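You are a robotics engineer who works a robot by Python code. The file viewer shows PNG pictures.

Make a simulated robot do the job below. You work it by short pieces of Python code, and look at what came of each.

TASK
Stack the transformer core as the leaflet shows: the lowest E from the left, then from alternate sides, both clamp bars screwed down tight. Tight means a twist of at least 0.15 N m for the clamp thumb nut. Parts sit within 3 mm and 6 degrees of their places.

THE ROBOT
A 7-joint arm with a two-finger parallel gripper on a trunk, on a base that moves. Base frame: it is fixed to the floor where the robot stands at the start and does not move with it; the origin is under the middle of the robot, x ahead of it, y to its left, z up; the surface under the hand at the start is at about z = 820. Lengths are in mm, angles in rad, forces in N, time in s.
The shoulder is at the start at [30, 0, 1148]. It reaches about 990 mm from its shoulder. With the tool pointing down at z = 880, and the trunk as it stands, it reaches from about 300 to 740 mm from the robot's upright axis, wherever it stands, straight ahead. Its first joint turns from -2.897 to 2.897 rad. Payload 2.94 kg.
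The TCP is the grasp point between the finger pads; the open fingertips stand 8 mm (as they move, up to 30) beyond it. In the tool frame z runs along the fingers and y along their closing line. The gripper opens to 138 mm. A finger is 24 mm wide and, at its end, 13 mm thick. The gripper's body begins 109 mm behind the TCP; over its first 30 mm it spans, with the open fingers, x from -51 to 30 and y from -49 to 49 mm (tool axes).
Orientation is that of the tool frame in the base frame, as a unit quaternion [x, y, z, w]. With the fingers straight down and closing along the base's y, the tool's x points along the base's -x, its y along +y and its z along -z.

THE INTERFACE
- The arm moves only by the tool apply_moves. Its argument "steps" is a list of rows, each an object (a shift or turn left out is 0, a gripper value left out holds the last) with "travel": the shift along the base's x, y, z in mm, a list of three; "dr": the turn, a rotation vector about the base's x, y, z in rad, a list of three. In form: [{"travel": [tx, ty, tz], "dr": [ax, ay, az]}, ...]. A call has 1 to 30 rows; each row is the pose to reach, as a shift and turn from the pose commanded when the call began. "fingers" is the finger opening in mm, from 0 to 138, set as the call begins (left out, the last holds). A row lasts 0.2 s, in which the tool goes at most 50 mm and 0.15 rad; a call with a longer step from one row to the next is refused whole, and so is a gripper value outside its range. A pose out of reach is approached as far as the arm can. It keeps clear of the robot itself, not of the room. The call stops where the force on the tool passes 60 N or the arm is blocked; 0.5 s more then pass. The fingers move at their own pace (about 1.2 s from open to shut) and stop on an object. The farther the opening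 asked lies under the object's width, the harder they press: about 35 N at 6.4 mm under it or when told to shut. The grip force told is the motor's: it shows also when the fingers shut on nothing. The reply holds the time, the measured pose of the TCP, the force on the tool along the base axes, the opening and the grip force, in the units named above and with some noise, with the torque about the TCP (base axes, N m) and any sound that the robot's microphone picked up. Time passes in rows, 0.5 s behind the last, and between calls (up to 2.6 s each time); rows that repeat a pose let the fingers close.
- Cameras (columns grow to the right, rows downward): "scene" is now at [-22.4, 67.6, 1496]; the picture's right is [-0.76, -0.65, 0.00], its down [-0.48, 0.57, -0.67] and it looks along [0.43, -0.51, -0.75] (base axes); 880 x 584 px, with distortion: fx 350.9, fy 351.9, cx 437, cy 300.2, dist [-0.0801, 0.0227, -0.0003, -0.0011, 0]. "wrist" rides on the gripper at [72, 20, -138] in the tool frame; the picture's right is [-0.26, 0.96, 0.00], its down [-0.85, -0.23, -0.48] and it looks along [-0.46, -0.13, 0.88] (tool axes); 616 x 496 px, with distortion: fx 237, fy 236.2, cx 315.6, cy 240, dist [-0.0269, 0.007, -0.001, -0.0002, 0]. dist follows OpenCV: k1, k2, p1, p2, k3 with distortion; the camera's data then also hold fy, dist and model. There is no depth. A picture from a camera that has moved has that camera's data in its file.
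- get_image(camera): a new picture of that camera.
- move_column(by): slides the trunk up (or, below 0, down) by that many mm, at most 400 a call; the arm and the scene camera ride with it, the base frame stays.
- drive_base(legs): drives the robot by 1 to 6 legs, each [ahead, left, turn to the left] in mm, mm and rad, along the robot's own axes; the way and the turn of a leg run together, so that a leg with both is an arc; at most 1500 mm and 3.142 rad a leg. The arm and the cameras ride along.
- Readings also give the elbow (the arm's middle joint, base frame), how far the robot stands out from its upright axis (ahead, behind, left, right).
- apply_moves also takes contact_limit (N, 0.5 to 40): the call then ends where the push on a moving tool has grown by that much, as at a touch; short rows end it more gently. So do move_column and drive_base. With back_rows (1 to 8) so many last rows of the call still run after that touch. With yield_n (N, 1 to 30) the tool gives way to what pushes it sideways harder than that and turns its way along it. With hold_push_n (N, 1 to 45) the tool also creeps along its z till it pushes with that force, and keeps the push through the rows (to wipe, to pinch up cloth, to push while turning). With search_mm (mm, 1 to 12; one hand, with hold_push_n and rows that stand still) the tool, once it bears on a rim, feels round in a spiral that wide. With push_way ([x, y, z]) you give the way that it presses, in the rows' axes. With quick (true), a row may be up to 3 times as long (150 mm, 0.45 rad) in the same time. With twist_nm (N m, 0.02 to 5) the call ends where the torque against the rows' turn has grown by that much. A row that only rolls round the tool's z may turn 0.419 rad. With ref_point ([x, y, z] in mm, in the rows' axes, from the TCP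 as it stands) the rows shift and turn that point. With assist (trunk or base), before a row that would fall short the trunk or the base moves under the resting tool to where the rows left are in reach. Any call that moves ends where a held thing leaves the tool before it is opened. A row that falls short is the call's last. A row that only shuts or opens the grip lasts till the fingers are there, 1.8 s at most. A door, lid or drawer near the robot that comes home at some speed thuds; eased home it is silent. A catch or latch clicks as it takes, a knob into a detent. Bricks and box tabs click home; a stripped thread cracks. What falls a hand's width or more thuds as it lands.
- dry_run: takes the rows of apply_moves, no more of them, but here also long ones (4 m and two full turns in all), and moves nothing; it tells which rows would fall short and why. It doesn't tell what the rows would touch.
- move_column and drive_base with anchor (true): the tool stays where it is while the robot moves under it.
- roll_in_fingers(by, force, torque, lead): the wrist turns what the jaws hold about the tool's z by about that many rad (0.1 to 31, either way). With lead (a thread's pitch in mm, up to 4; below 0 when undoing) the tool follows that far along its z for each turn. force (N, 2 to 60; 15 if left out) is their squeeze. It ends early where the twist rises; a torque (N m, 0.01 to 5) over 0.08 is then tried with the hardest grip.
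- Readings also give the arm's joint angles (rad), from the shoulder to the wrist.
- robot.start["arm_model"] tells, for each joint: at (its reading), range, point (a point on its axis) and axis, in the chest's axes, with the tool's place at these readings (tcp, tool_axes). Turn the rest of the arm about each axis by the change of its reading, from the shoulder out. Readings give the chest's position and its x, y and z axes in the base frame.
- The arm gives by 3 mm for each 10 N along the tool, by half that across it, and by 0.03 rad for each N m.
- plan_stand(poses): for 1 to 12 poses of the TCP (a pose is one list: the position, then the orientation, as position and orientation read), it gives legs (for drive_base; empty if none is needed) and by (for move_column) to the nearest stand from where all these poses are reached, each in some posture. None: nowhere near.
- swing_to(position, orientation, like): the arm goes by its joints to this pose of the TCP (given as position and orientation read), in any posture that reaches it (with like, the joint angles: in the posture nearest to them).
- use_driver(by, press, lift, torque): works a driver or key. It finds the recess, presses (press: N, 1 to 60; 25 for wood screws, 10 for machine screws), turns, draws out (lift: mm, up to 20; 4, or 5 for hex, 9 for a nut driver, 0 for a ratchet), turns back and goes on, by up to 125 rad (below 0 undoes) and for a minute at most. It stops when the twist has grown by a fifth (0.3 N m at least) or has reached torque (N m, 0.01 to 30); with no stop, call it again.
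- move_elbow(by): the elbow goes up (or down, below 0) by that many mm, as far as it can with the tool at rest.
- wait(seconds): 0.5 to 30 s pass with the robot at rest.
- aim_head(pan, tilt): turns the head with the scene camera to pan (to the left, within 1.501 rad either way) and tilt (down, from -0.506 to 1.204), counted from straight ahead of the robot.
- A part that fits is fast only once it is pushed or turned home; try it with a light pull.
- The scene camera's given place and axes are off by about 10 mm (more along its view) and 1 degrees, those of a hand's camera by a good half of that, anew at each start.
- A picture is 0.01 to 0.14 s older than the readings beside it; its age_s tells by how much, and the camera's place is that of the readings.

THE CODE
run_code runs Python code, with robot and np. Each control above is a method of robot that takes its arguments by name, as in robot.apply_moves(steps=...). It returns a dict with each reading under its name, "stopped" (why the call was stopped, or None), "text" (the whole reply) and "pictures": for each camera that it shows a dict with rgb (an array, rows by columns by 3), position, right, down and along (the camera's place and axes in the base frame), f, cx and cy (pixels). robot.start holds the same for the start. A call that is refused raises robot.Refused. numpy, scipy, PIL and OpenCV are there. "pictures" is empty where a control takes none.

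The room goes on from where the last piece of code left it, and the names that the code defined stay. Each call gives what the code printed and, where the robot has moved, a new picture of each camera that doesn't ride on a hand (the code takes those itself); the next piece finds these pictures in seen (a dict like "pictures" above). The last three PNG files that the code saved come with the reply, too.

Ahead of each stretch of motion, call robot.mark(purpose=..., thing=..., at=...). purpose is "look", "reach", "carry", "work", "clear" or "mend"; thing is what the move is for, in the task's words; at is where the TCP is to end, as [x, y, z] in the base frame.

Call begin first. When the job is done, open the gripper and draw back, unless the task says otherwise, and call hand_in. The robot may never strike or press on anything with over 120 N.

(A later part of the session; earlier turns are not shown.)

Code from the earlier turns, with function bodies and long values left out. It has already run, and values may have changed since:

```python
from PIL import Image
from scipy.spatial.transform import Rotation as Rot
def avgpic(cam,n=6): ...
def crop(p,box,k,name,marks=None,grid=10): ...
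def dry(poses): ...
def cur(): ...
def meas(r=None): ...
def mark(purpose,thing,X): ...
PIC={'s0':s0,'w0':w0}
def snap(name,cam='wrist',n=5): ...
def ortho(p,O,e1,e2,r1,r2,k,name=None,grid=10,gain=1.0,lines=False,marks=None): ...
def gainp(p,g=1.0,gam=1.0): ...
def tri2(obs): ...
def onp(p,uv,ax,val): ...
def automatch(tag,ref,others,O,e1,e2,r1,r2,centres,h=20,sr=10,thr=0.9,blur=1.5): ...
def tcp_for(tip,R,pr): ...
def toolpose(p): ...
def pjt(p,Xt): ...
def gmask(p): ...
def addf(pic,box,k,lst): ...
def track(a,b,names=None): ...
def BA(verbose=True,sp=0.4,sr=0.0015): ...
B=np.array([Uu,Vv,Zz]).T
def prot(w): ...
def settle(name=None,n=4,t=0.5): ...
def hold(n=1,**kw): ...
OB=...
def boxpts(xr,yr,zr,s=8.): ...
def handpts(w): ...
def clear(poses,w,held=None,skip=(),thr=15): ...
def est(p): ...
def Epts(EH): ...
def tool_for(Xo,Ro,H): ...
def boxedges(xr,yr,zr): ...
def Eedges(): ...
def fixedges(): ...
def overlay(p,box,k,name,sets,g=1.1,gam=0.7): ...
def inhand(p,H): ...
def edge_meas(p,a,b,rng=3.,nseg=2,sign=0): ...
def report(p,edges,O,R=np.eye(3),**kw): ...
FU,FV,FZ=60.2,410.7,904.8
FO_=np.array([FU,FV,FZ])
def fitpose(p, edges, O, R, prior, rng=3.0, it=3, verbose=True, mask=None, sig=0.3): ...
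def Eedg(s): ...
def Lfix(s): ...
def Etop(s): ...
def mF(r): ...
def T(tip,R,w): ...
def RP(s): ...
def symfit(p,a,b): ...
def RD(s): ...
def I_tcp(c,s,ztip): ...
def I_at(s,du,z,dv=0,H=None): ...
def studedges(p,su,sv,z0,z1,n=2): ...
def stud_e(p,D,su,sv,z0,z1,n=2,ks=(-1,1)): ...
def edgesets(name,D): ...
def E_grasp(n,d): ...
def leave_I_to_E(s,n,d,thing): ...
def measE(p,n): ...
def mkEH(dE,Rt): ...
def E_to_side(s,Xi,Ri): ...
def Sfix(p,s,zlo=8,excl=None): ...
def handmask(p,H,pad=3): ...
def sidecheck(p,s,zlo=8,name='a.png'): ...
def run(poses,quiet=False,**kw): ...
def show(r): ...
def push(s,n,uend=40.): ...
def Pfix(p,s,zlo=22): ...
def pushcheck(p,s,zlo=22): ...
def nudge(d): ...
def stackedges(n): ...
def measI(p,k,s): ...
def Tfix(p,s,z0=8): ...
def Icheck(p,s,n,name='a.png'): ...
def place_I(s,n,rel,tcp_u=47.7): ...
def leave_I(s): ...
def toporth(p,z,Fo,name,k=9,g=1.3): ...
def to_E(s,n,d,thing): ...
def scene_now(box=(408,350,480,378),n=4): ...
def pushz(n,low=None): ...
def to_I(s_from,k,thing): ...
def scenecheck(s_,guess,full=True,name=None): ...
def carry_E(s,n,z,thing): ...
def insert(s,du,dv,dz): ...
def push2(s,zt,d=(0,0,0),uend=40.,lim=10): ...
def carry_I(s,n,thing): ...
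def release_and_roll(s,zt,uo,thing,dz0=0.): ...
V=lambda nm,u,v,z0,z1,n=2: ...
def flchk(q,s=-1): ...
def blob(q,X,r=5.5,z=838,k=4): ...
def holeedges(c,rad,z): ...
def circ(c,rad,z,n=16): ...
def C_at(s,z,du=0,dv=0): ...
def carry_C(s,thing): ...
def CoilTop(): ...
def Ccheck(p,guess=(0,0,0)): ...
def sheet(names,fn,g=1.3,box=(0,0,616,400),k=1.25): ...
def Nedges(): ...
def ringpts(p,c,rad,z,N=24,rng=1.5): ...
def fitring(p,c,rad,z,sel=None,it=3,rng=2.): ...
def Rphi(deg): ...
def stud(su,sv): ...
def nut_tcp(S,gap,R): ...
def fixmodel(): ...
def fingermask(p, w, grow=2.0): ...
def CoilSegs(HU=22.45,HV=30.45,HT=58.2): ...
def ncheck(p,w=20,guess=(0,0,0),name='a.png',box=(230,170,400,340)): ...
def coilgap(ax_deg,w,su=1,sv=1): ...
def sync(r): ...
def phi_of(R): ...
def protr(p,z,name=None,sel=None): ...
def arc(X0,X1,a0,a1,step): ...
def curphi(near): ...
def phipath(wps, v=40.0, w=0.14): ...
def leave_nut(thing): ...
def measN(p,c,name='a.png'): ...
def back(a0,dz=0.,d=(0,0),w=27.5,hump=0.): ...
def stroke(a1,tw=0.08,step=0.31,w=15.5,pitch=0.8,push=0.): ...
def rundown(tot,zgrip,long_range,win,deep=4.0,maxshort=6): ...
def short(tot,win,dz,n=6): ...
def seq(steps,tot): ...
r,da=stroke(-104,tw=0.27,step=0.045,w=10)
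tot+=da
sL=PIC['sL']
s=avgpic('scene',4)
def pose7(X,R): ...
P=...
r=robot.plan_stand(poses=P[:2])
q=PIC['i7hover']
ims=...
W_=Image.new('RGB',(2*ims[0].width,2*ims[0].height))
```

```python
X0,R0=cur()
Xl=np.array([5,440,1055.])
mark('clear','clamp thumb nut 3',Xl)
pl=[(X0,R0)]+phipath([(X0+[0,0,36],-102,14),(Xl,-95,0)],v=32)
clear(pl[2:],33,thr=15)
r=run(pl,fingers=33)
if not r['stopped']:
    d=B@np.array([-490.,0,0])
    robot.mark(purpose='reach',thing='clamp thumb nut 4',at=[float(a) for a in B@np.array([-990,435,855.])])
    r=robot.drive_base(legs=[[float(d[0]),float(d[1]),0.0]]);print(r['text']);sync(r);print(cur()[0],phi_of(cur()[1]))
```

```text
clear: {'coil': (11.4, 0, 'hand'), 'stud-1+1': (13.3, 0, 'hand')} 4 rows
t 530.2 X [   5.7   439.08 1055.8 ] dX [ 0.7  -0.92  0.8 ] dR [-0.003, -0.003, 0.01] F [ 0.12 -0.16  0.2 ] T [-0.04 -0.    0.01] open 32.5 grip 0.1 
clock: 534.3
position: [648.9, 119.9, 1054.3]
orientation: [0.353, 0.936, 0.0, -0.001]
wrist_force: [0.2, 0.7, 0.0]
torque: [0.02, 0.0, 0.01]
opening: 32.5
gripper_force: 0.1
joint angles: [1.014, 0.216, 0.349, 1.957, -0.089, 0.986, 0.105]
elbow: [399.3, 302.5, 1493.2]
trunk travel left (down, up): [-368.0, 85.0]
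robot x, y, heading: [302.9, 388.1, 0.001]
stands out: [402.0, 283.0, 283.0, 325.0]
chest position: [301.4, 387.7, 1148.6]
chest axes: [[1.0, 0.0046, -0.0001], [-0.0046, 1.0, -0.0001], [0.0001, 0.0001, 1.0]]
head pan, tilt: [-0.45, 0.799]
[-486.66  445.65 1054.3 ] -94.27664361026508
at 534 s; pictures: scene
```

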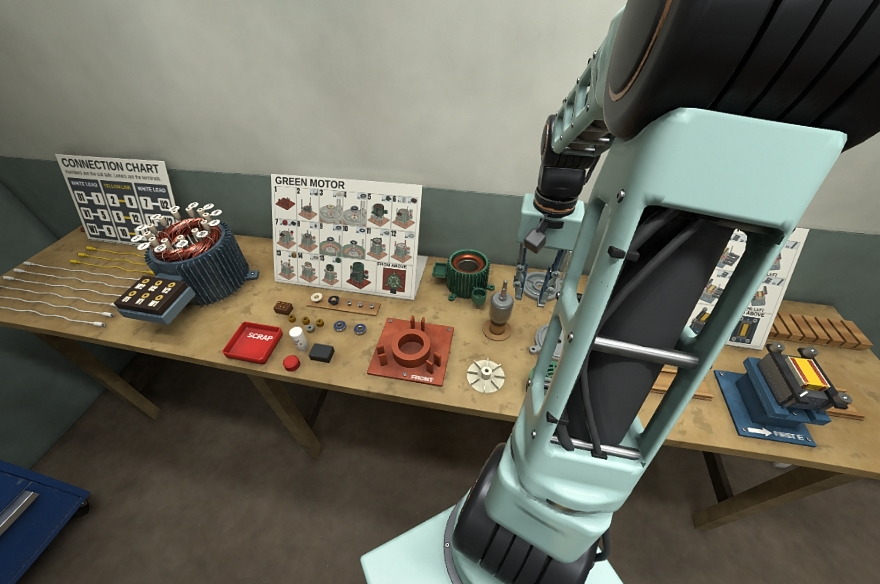

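```python
s=avgpic('scene',16);PIC['s2']=s
crop(gainp(s,1.1,0.8),(265,290,375,380),10,'a.png')
ortho(gainp(s,1.1,0.8),[0,0,832],[1,0,0],[0,1,0],(-1100,-880),(320,540),5,'b.png',grid=20)
overlay(s,(720,330,870,450),7,'c.png',[(FO_+fixmodel(),(0,255,0))])
```

```text
at 534 s; pictures: a.png, b.png, c.png
```

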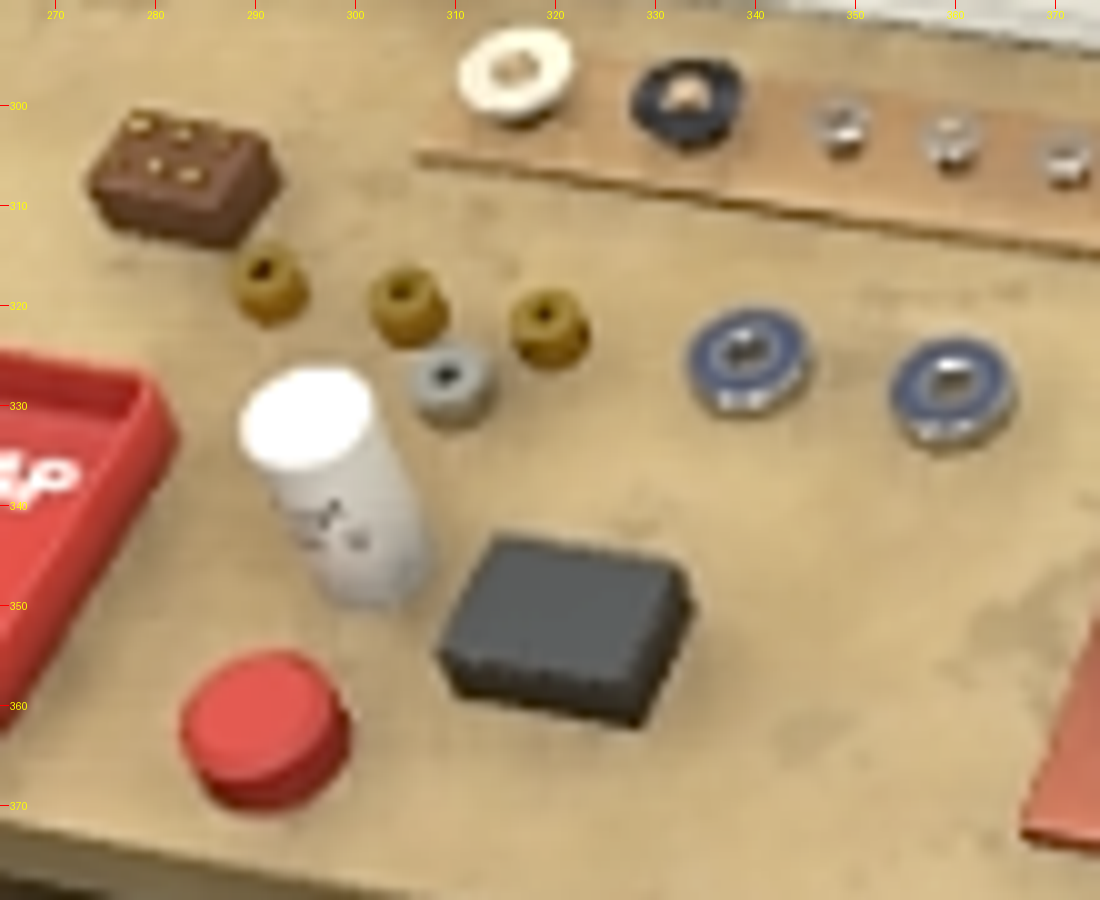

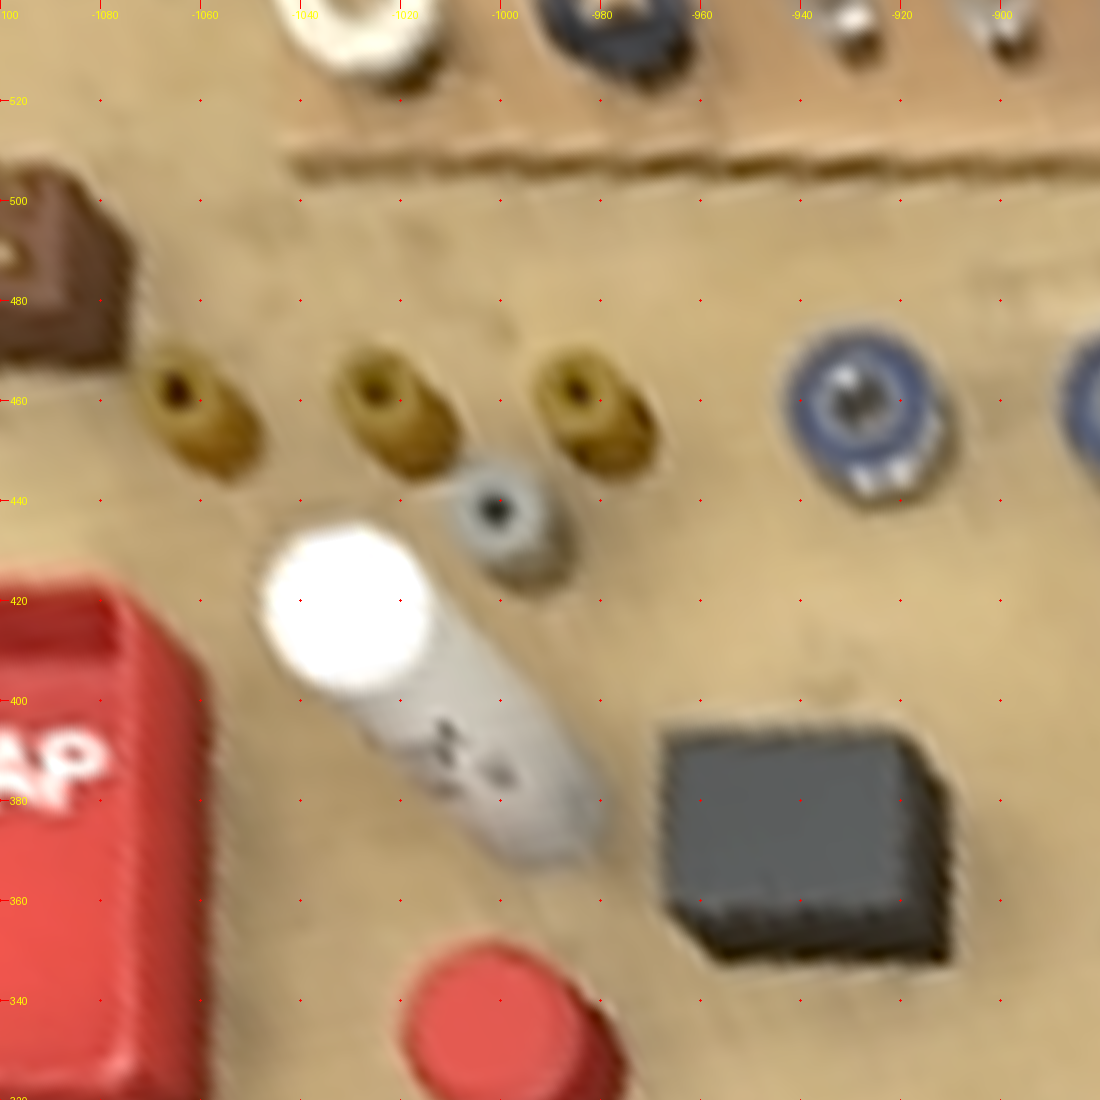

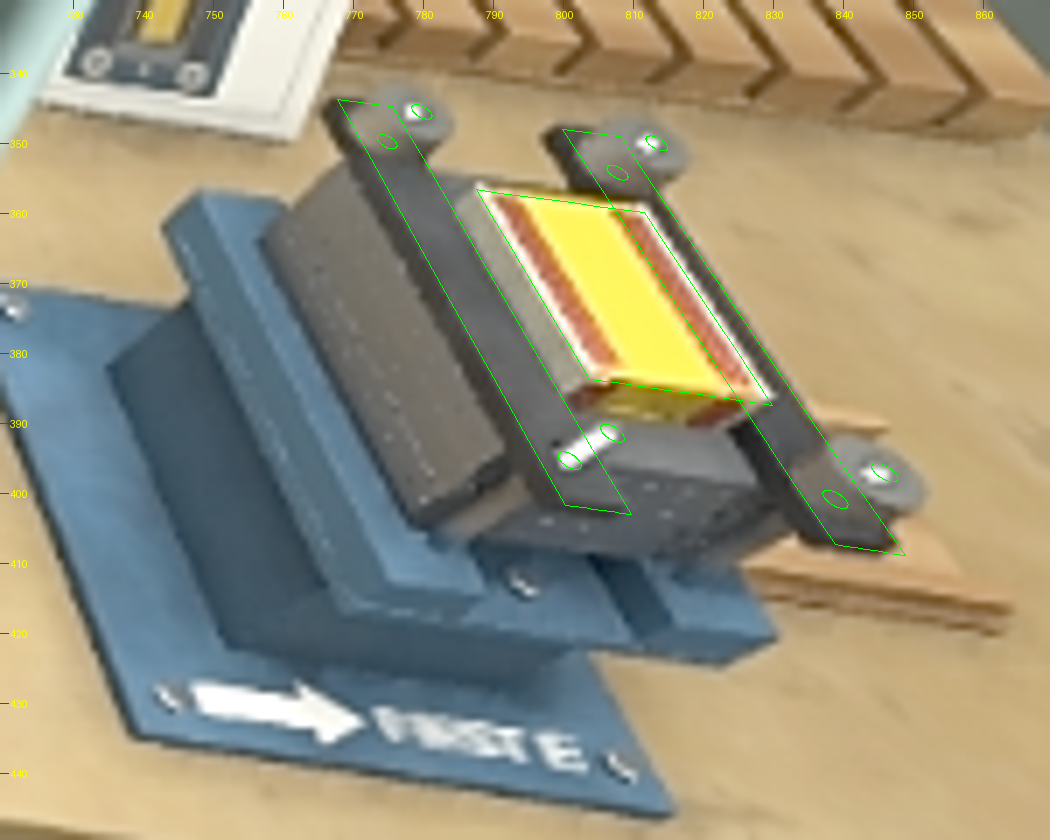

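```python
OB['cap']=((-1018,-984),(371,405),(820,880));OB['redfix']=((-815,-640),(340,515),(820,900));OB['table']=((-2100,420),(295,775),(700,820));OB['stator']=((-690,-550),(600,740),(820,930))
OB['nut-+']=((FU-42,FU-22),(FV+42,FV+62),(FZ+50,FZ+62))
X0,R0=cur();Xg=np.array([-1000.8,437.4,826.6+prot(20)]);ag=-90
pl=phipath([([-900,437,1035],ag,90),(Xg+[0,0,90],ag,30),(Xg+[0,0,26],ag,0)],v=44)
clear(pl,28,thr=30)
d_=dry(pl+[(Xg,Rphi(ag))])
if 'every row is in reach' in d_['text']:
    r=run(pl,fingers=28);print(r['stopped'],r['joint angles'])
    p=settle(t=0.8);PIC['n4a']=p
    Xt,Rt=toolpose(p)
    ortho(gainp(p,1.1,0.8),[Xt[0],Xt[1],832],[1,0,0],[0,1,0],(-50,50),(-60,45),10,'a.png',grid=10)
    crop(gainp(p,1.1,0.8),(240,130,400,290),6.5,'b.png')
```

```text
clear: {'cap': (16.4, 15, 'hand')} 16 rows
every row is in reach
t 538.0 X [-1002.47   441.29   880.9 ] dX [-1.67  3.89 -0.74] dR [-0.001, -0.003, 0.001] F [0.06 0.92 0.4 ] T [-0.01  0.01  0.01] open 27.9 grip 0.0 
None [-0.019, 1.056, 0.41, 1.103, -0.41, 1.059, 1.091]
None tool [-1001.19   440.72   880.97] tool-cmd [-0.39  3.32 -0.67] rot mrad [ 0.7  -0.94 -0.32] read-cmd [-1.51  4.01 -0.74] F [-0.3  0.4 -0.8] T [ 0.01 -0.04 -0.02] open 27.9 grip 0.1
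at 539 s; pictures: scene, a.png, b.png
```

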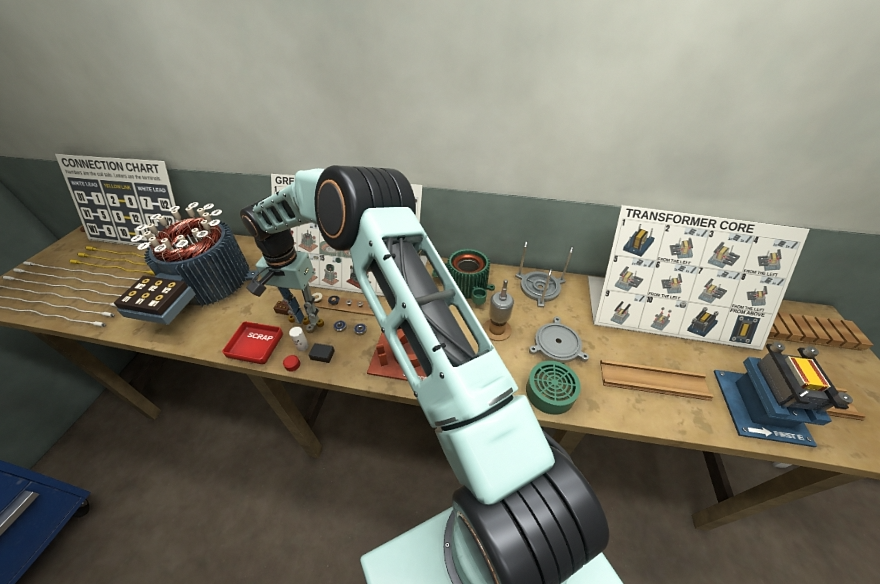

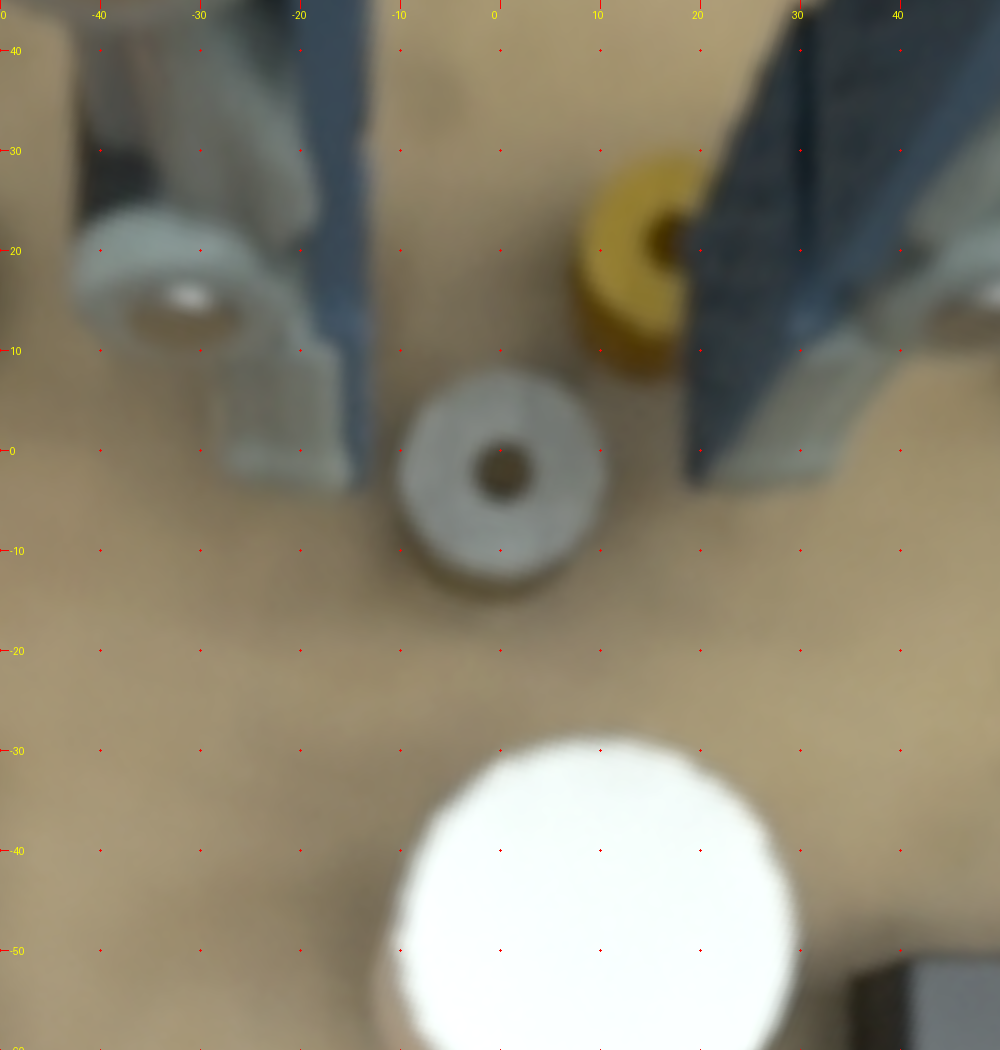

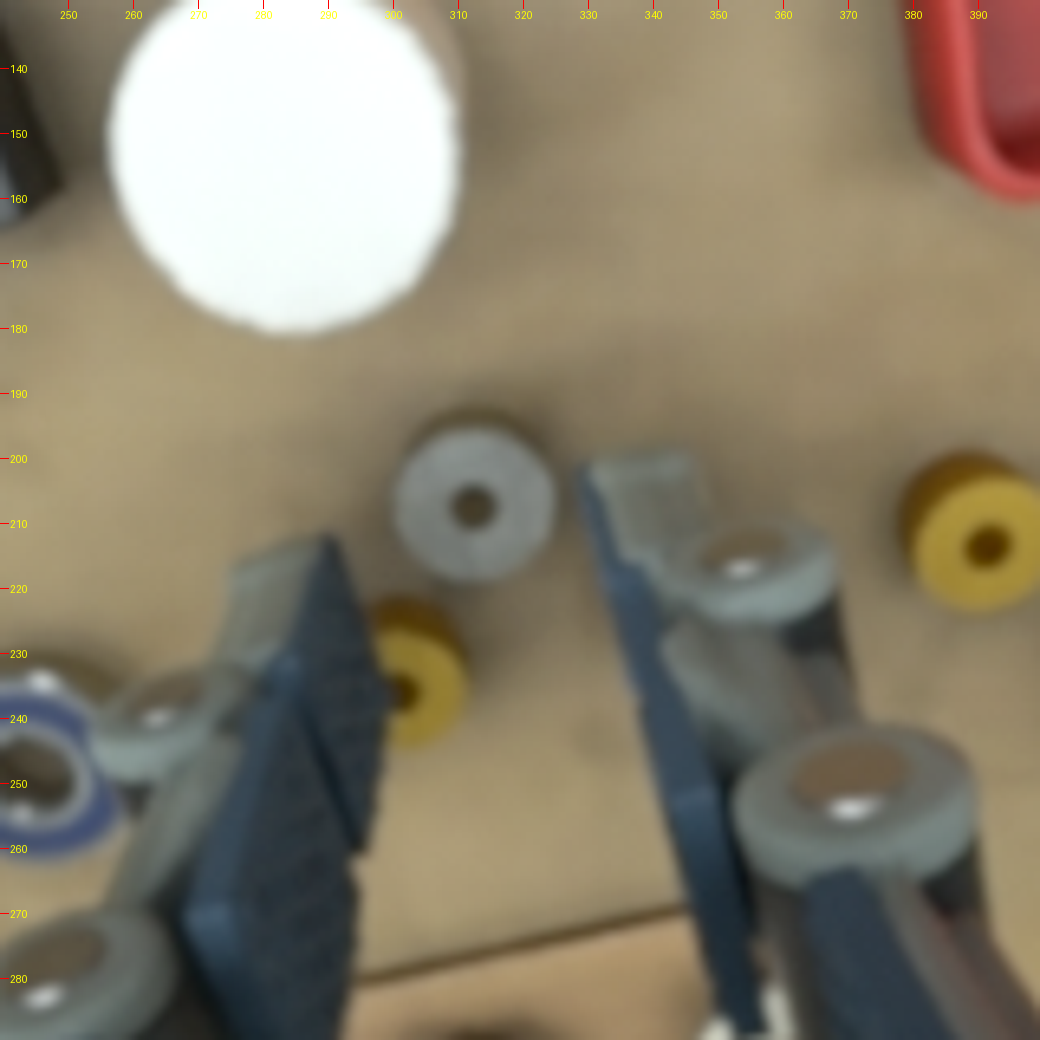

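```python
X0,R0=cur();d=np.array([0.3,-4.0,0]);dz=Xt[2]-(826.6+prot(20))
r=run([(X0+d*min(1,k/2+.5)+[0,0,-dz*f],R0) for k,f in enumerate((0.12,0.3,0.5,0.65,0.8,0.92,1.0))],contact_limit=2.5);print(r['stopped'])
p=settle(t=0.5);PIC['n4b']=p
h=measN(p,toolpose(p)[0][:2]+[0,2])
```

```text
t 540.5 X [-1000.95   434.3    856.3 ] dX [-0.45  0.9  -0.01] dR [0.0, 0.0, 0.001] F [ 0.62 -0.16  0.3 ] T [ 0.04  0.02 -0.02] open 27.9 grip 0.1 
None
None tool [-1000.92   434.01   857.19] tool-cmd [-0.42  0.61  0.89] rot mrad [ 2.46 -0.84  1.03] read-cmd [-0.39  0.82  0.09] F [-0.62  0.16 -0.3 ] T [ 0.   -0.02  0.  ] open 27.9 grip 0.1
(array([-1001.22,   437.66]), np.float64(10.147397136603999), 24, np.float64(0.13945770936273053)) (array([-1001.23,   437.78]), np.float64(3.0573216081974874), 24, np.float64(0.036027458512492345))
in hand [-3.71  0.33 25.2 ] bench [ -0.31   3.77 -25.19]
at 541 s; pictures: scene, a.png
```

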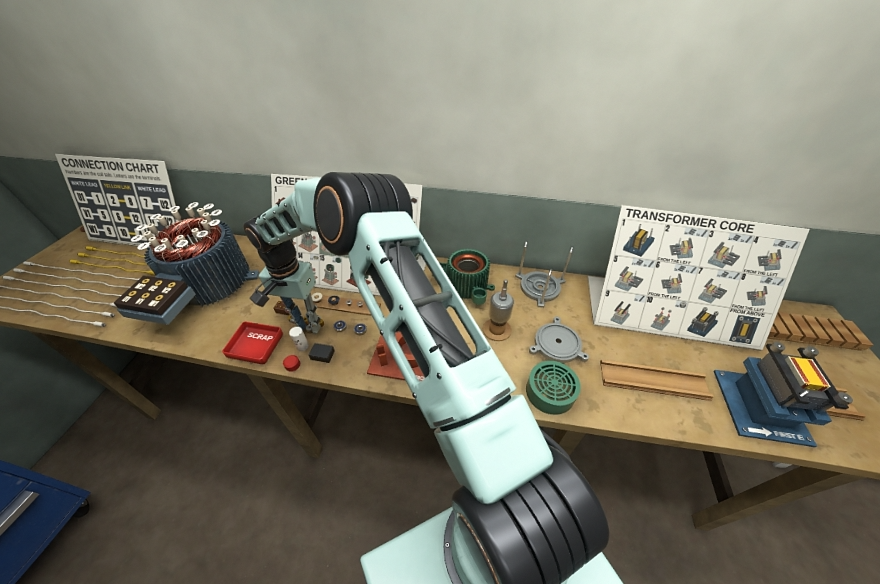

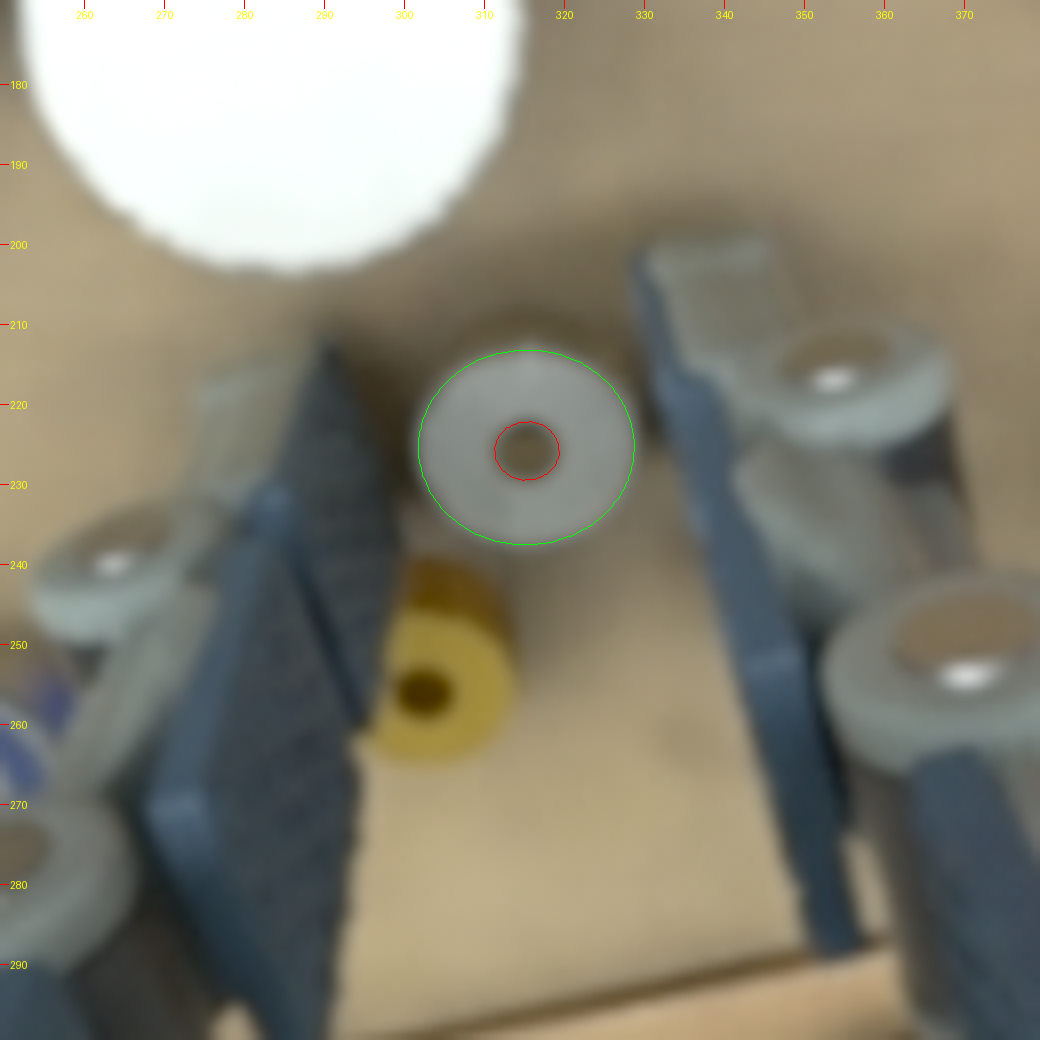

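```python
X0,R0=cur()
r=run([(X0+[-0.2,1.9,-1.0],R0)],quiet=True,contact_limit=2.5);print(r['stopped'])
r=hold(1,fingers=12);print(r['opening'],r['gripper_force'])
p=snap('n4c',n=6);p['cmd']=cur();print(toolpose(p)[0],meas()[0]);h=measN(p,toolpose(p)[0][:2]+[0,1.5])
```

```text
None
t 542.6 X [-1001.56   437.09   855.9 ] dX [-0.86  1.79  0.59] dR [-0.001, -0.003, 0.001] F [ 0.16  0.09 -0.08] T [-0.04 -0.02  0.02] open 19.7 grip 35.1 
19.7 35.1
[-1000.77   436.23   856.22] [-1001.56   437.09   855.9 ]
(array([-1000.75,   438.11]), np.float64(10.091439704997141), 22, np.float64(0.35907557873042173)) (array([-1000.87,   438.13]), np.float64(3.132738967974892), 24, np.float64(0.09781451982513302))
in hand [-1.89  0.12 24.22] bench [ -0.1    1.89 -24.22]
at 543 s; pictures: scene, a.png
```

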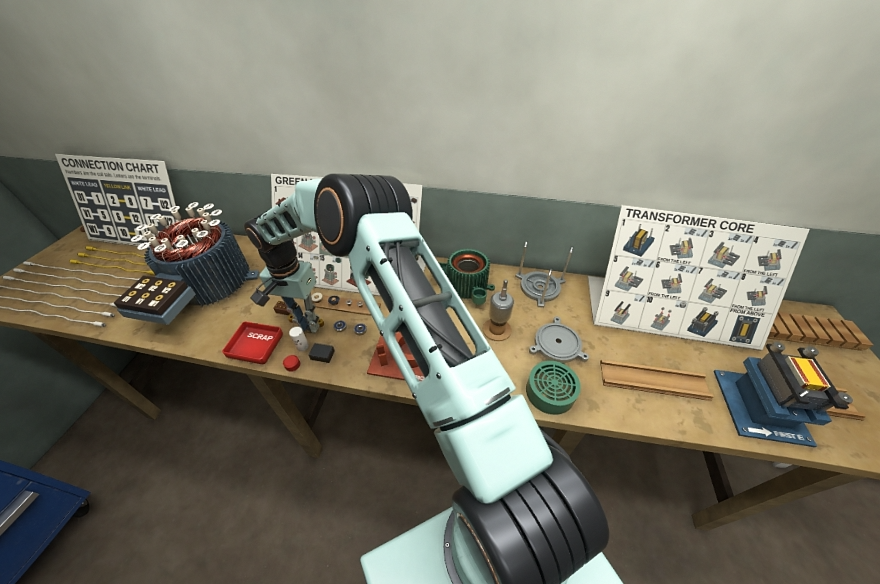

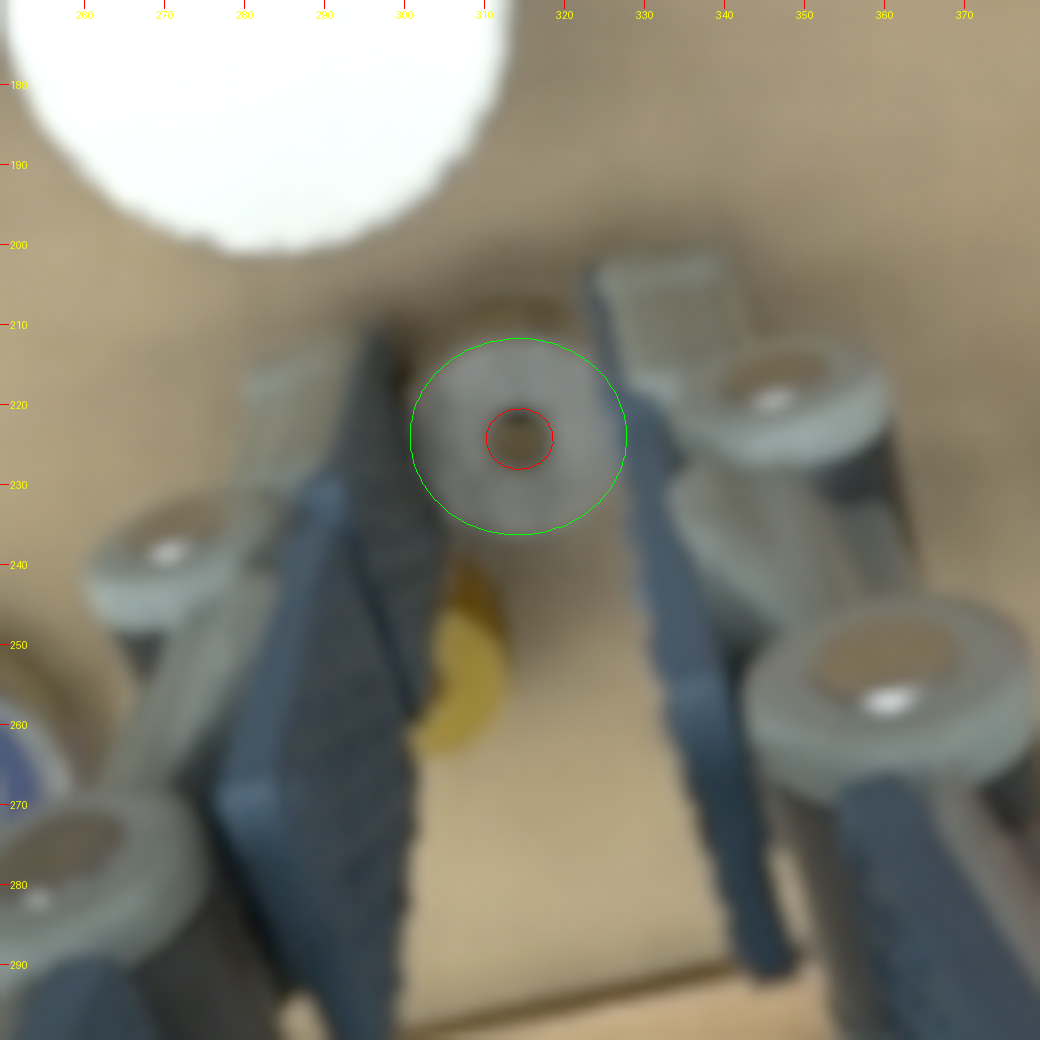

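```python
NH=np.array([-1.8,0,24.0])
X0,R0=cur();aq=15;Rq=Rphi(aq);S=stud(-1,-1);Xq=nut_tcp(S,5,Rq)
pl=phipath([(X0+[0,0,80],-90,35),([-820,430,1030],-78,90),([-120,385,1040],5,80),(np.r_[Xq[:2],1038],aq,20),(Xq,aq,0)],v=48.5);pl=pl[:-1]+[((pl[-2][0]+3*pl[-1][0])/4,Rq),pl[-1]]
pl=[(X0+[0,0,6],R0)]+pl
clear(pl[1:],20,NH+boxpts((-10,10),(-10,10),(0,12)),thr=40)
d_=dry(pl) if len(pl)<=30 else None
```

```text
clear: {'table': (8.9, 0, 'held'), 'coil': (13.7, 26, 'held'), 'stud-1-1': (4.5, 26, 'held'), 'stack': (27.5, 26, 'held'), 'barL': (19.5, 26, 'held'), 'nut+-': (38.5, 26, 'hand'), 'cap': (14.3, 0, 'hand')} 27 rows
every row is in reach
at 543 s; pictures: scene
```

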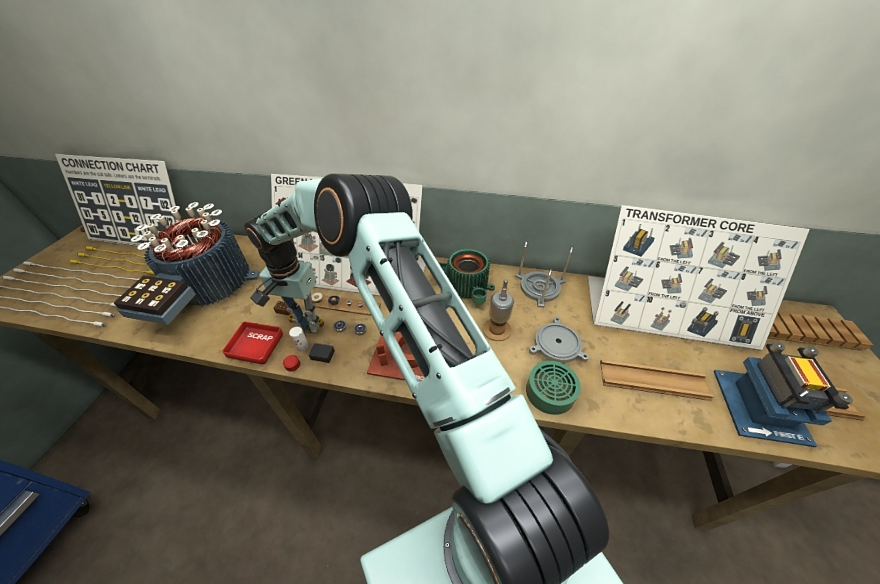

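```python
mark('carry','clamp thumb nut 4',nut_tcp(S,-11.6,Rq))
r=run(pl);print(r['stopped'],r['joint angles'],r['opening'])
p=settle(t=0.8,n=6);PIC['n4d']=p
Xt,Rt=toolpose(p)
overlay(p,(180,90,420,330),4.6,'b.png',[(FO_+fixmodel(),(255,0,0))])
```

```text
t 548.6 X [  28.94  361.65 1011.8 ] dX [-1.    2.29  1.5 ] dR [-0.003, -0.003, -0.004] F [-0.3 -0.6 -0.1] T [ 0.01 -0.01 -0.05] open 19.7 grip 34.4 
None [1.88, 0.862, 0.412, 1.075, -0.328, 1.262, -2.679] 19.7
None tool [  28.69  361.1  1011.82] tool-cmd [-1.25  1.73  1.52] rot mrad [-1.83 -3.69 -3.61] read-cmd [-1.26  2.47  1.5 ] F [-0.14  0.02 -0.8 ] T [-0.    0.02 -0.01] open 19.7 grip 34.7
at 549 s; pictures: scene, b.png
```

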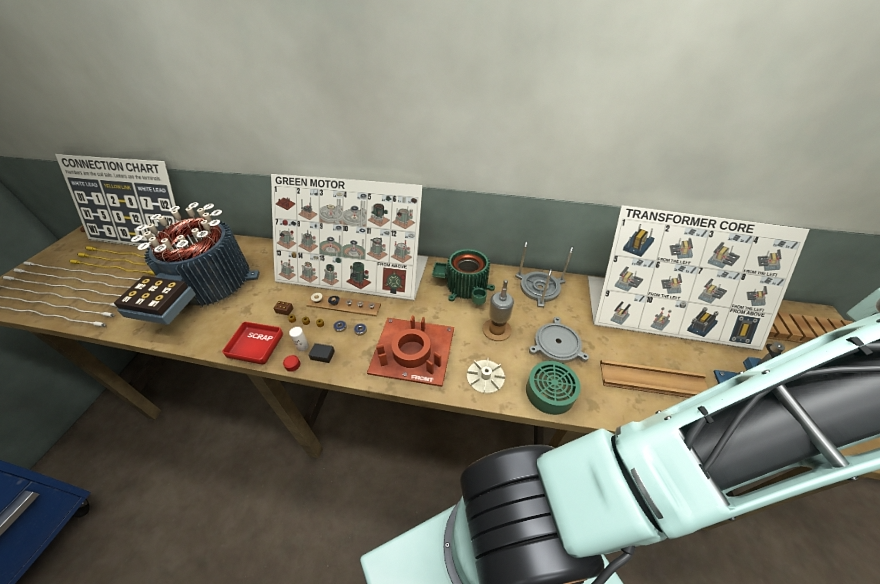

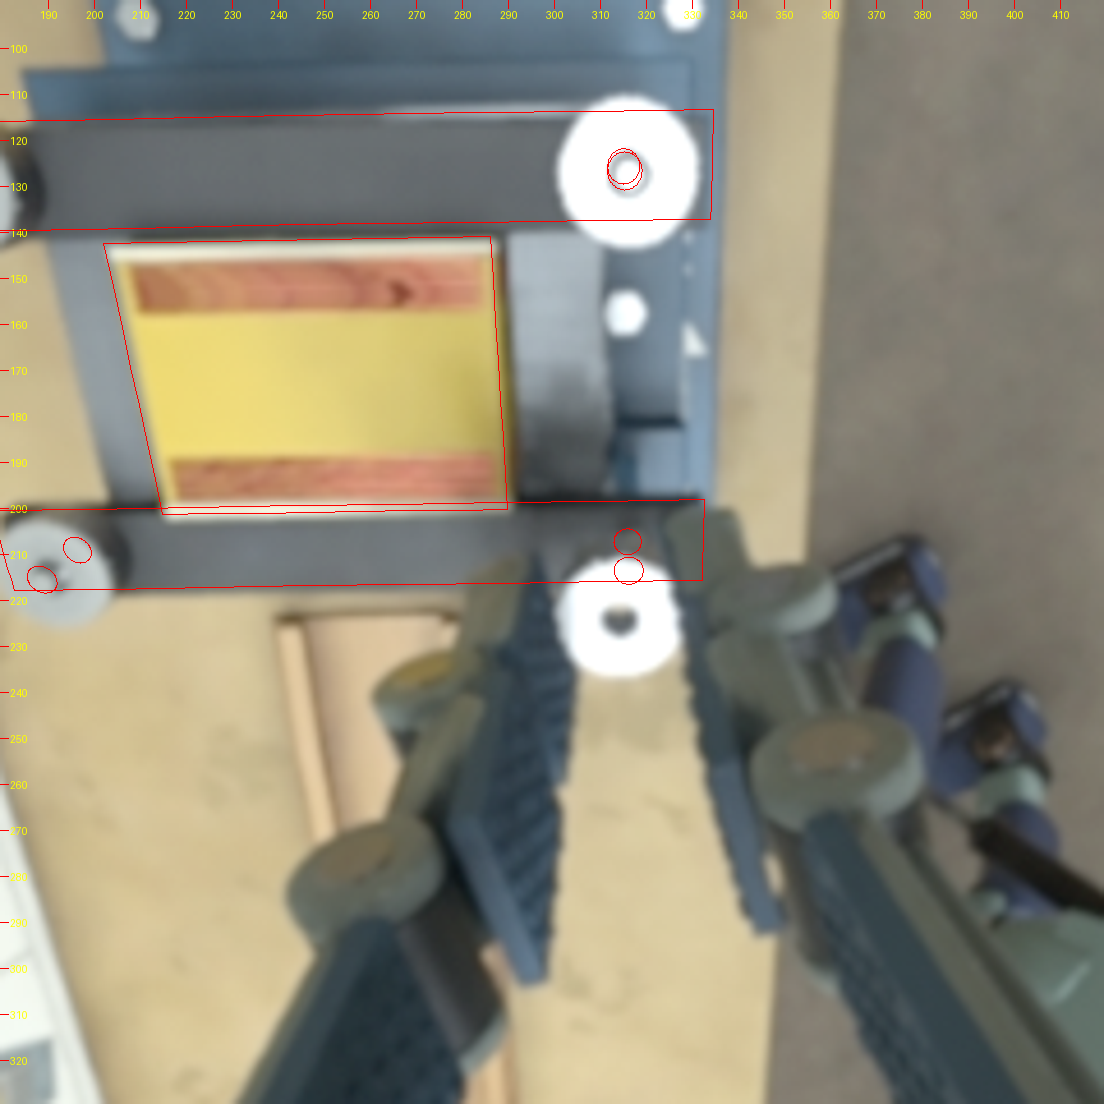

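```python
off=Xt-p['cmd'][0]
Fo,Fr=ncheck(p,guess=-off+[-0.5,-0.4,0],box=(180,90,420,330))
for uv in [(316.0,126.8)]: print(Fr.T@(onp(p,uv,2,Fo[2]+64.5)-Fo))
```

```text
d [ 0.04 -0.5   0.65] mrad [-1.23  1.5   0.34] sd [0.19 0.2  0.4 ] [2.48 2.73 2.6 ] rms 0.32
   [('tR', -0.14), ('tR', -0.21), ('tR', -0.19), ('tR', -0.24), ('tR', -0.24), ('tR', -0.23), ('tR', -0.23), ('tR', -0.25), ('tR', -0.24), ('tR', -0.22), ('tL', 0.11), ('tL', 0.26), ('tL', 0.32), ('tL', 0.36), ('tL', 0.33), ('tL', 0.39), ('tL', 0.38), ('tL', 0.46), ('tL', 0.44), ('tL', 0.47), ('tN', -0.06), ('tN', 0.32), ('tN', 0.23), ('tN', 0.39), ('tN', 0.33), ('tN', 0.27), ('tN', 0.3), ('tN', 0.02), ('tF', 0.13), ('tF', -0.21), ('tF', -0.44), ('tF', -0.45), ('tF', -0.54), ('tF', -0.57), ('tF', -0.35), ('tF', 0.02)]
nut in hand [-1.81 -0.01 24.  ] bottom rel [-32.8  -49.29  70.26] by cmd [-32.01 -51.79  69.5 ]
[ 32.31 -51.45  64.49]
at 549 s; pictures: a.png
```

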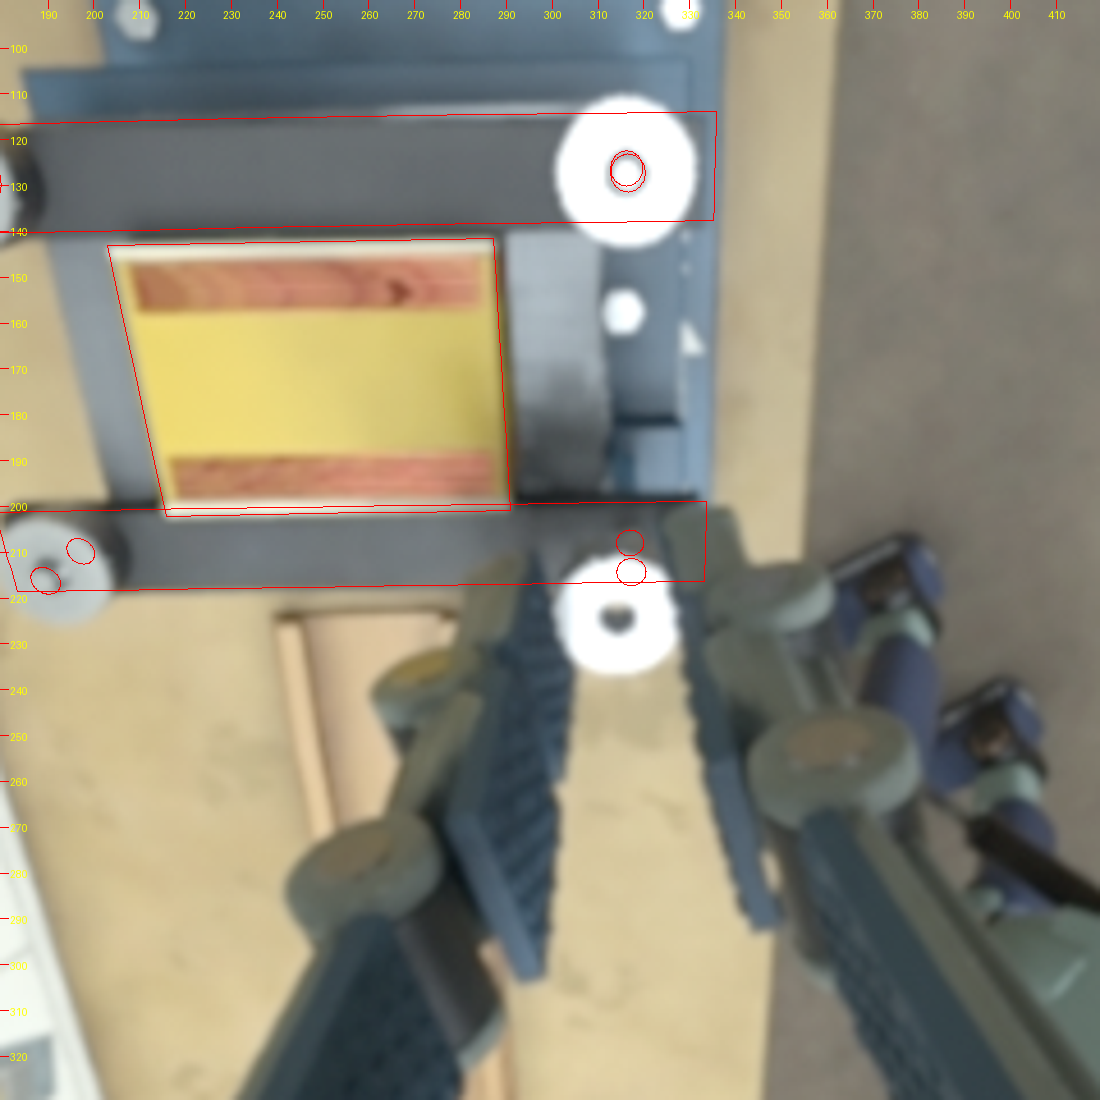

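```python
X0,R0=cur();d=np.array([0.4,-1.95,0])
r=run([(X0+d*0.7+[0,0,-1.2],R0),(X0+d+[0,0,-3],R0)],contact_limit=3);print(r['stopped'])
p=settle(t=0.5,n=6);PIC['n4e']=p
off=toolpose(p)[0]-p['cmd'][0]
Fo,Fr=ncheck(p,guess=-off+[-0.5,-0.6,0],box=(180,90,420,330))
```

```text
t 550.2 X [  29.29  358.03 1009.1 ] dX [-1.04  0.62  1.8 ] dR [-0.003, -0.003, -0.004] F [-0.56 -0.92  0.  ] T [0.   0.01 0.  ] open 19.7 grip 34.7 
None
None tool [  30.94  358.04 1008.01] tool-cmd [0.6  0.63 0.71] rot mrad [-2.49 -5.26 -2.12] read-cmd [-1.04  0.62  1.6 ] F [ 0.38 -0.34 -0.3 ] T [ 0.02 -0.03 -0.03] open 19.7 grip 35.0
  d [-0.33  0.13 -2.97] mrad [ 2.67 -2.74  0.9 ] sd [0.3  0.33 0.58] [4.21 4.3  3.43] rms 0.70
   [('tR', 0.43), ('tR', 0.34), ('tR', 0.2), ('tR', 0.16), ('tR', 0.48), ('tR', 0.61), ('tR', 0.67), ('tR', 0.59), ('tR', 0.51), ('tR', 0.33), ('tL', -1.09), ('tL', -1.12), ('tL', -1.17), ('tL', -1.21), ('tL', -1.21), ('tL', -1.23), ('tL', -1.17), ('tL', -1.07), ('tL', -1.04), ('tL', -1.1), ('tN', -0.73), ('tN', -0.31), ('tN', -0.38), ('tN', -0.29), ('tN', -0.16), ('tN', -0.21), ('tN', -0.15), ('tN', -0.4), ('tF', 0.93), ('tF', 0.52), ('tF', 0.24), ('tF', 0.24), ('tF', 0.19), ('tF', 0.16), ('tF', 0.29), ('tF', 0.41)]
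nut in hand [-1.82 -0.   24.  ] bottom rel [-29.85 -52.53  70.39] by cmd [-31.62 -53.75  66.5 ]
at 551 s; pictures: scene, a.png
```

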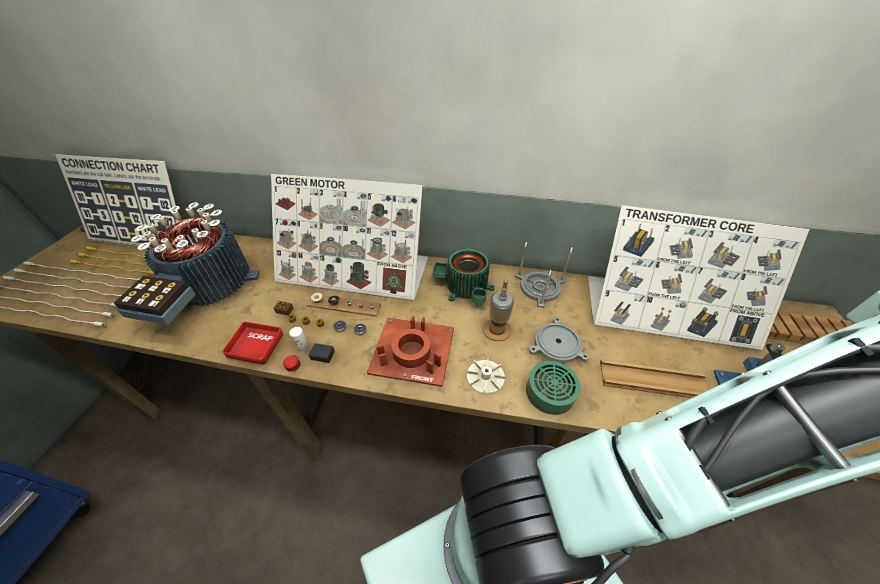

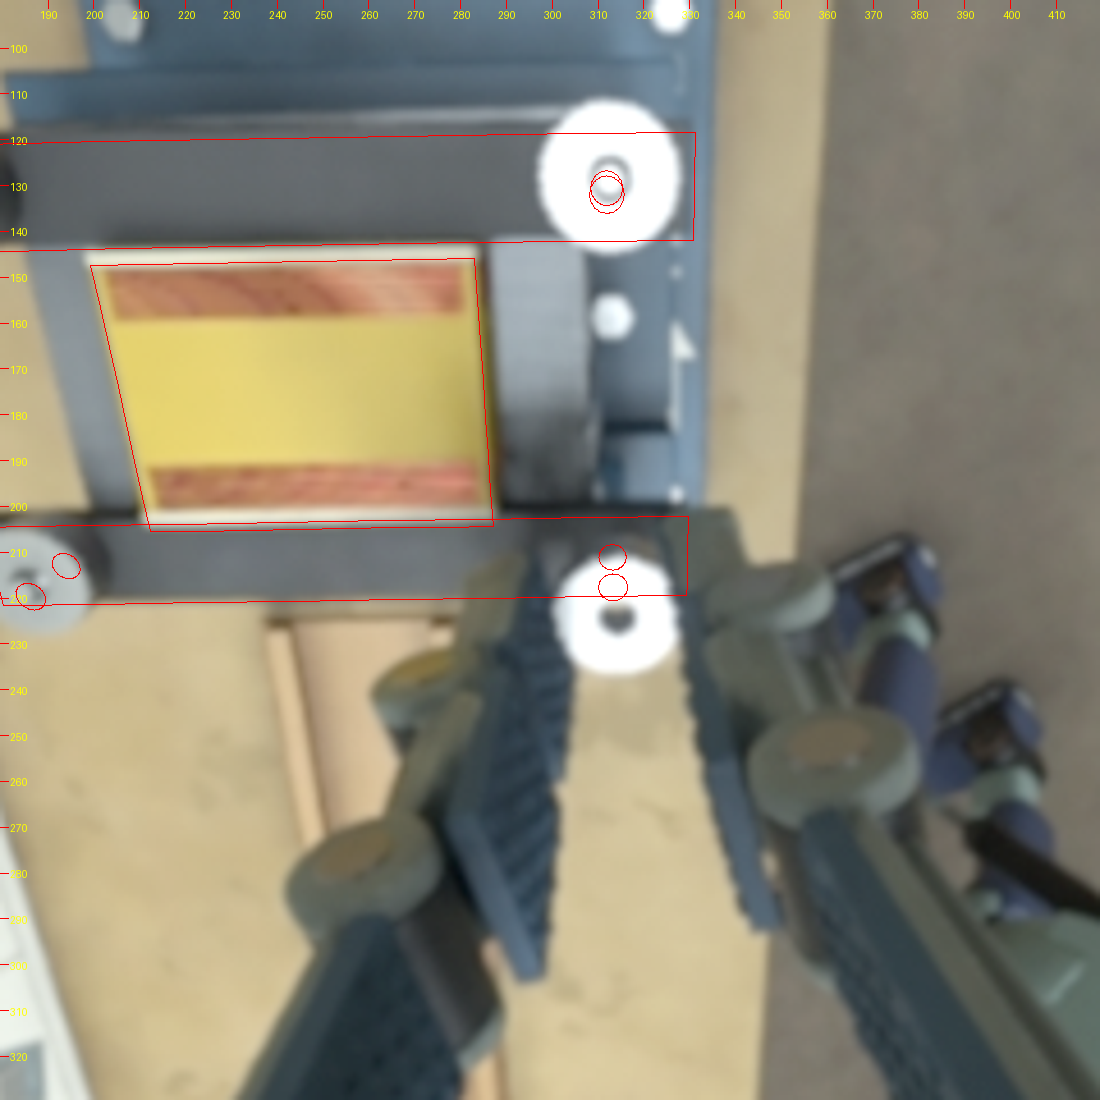

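```python
Fo,Fr=ncheck(p,guess=-off+[1.5,-1.0,0],box=(180,90,420,330))
for uv in [(312.6,127.9)]: print(Fr.T@(onp(p,uv,2,Fo[2]+64.5)-Fo))
```

```text
d [-0.2  -0.52  0.2 ] mrad [-1.52  1.37  0.87] sd [0.18 0.21 0.36] [2.73 2.61 2.67] rms 0.30
   [('tR', -0.24), ('tR', -0.25), ('tR', -0.15), ('tR', -0.13), ('tR', -0.16), ('tR', -0.19), ('tR', -0.18), ('tR', -0.22), ('tR', -0.21), ('tR', -0.25), ('tL', 0.3), ('tL', 0.28), ('tL', 0.24), ('tL', 0.21), ('tL', 0.23), ('tL', 0.21), ('tL', 0.29), ('tL', 0.4), ('tL', 0.44), ('tL', 0.37), ('tN', -0.11), ('tN', 0.19), ('tN', 0.22), ('tN', 0.27), ('tN', 0.42), ('tN', 0.4), ('tN', 0.35), ('tN', 0.11), ('tF', 0.16), ('tF', -0.24), ('tF', -0.49), ('tF', -0.46), ('tF', -0.53), ('tF', -0.52), ('tF', -0.35), ('tF', -0.01)]
nut in hand [-1.82 -0.   24.  ] bottom rel [-32.27 -51.76  66.88] by cmd [-31.62 -53.75  66.5 ]
[ 32.34 -51.53  64.47]
at 551 s; pictures: a.png
```

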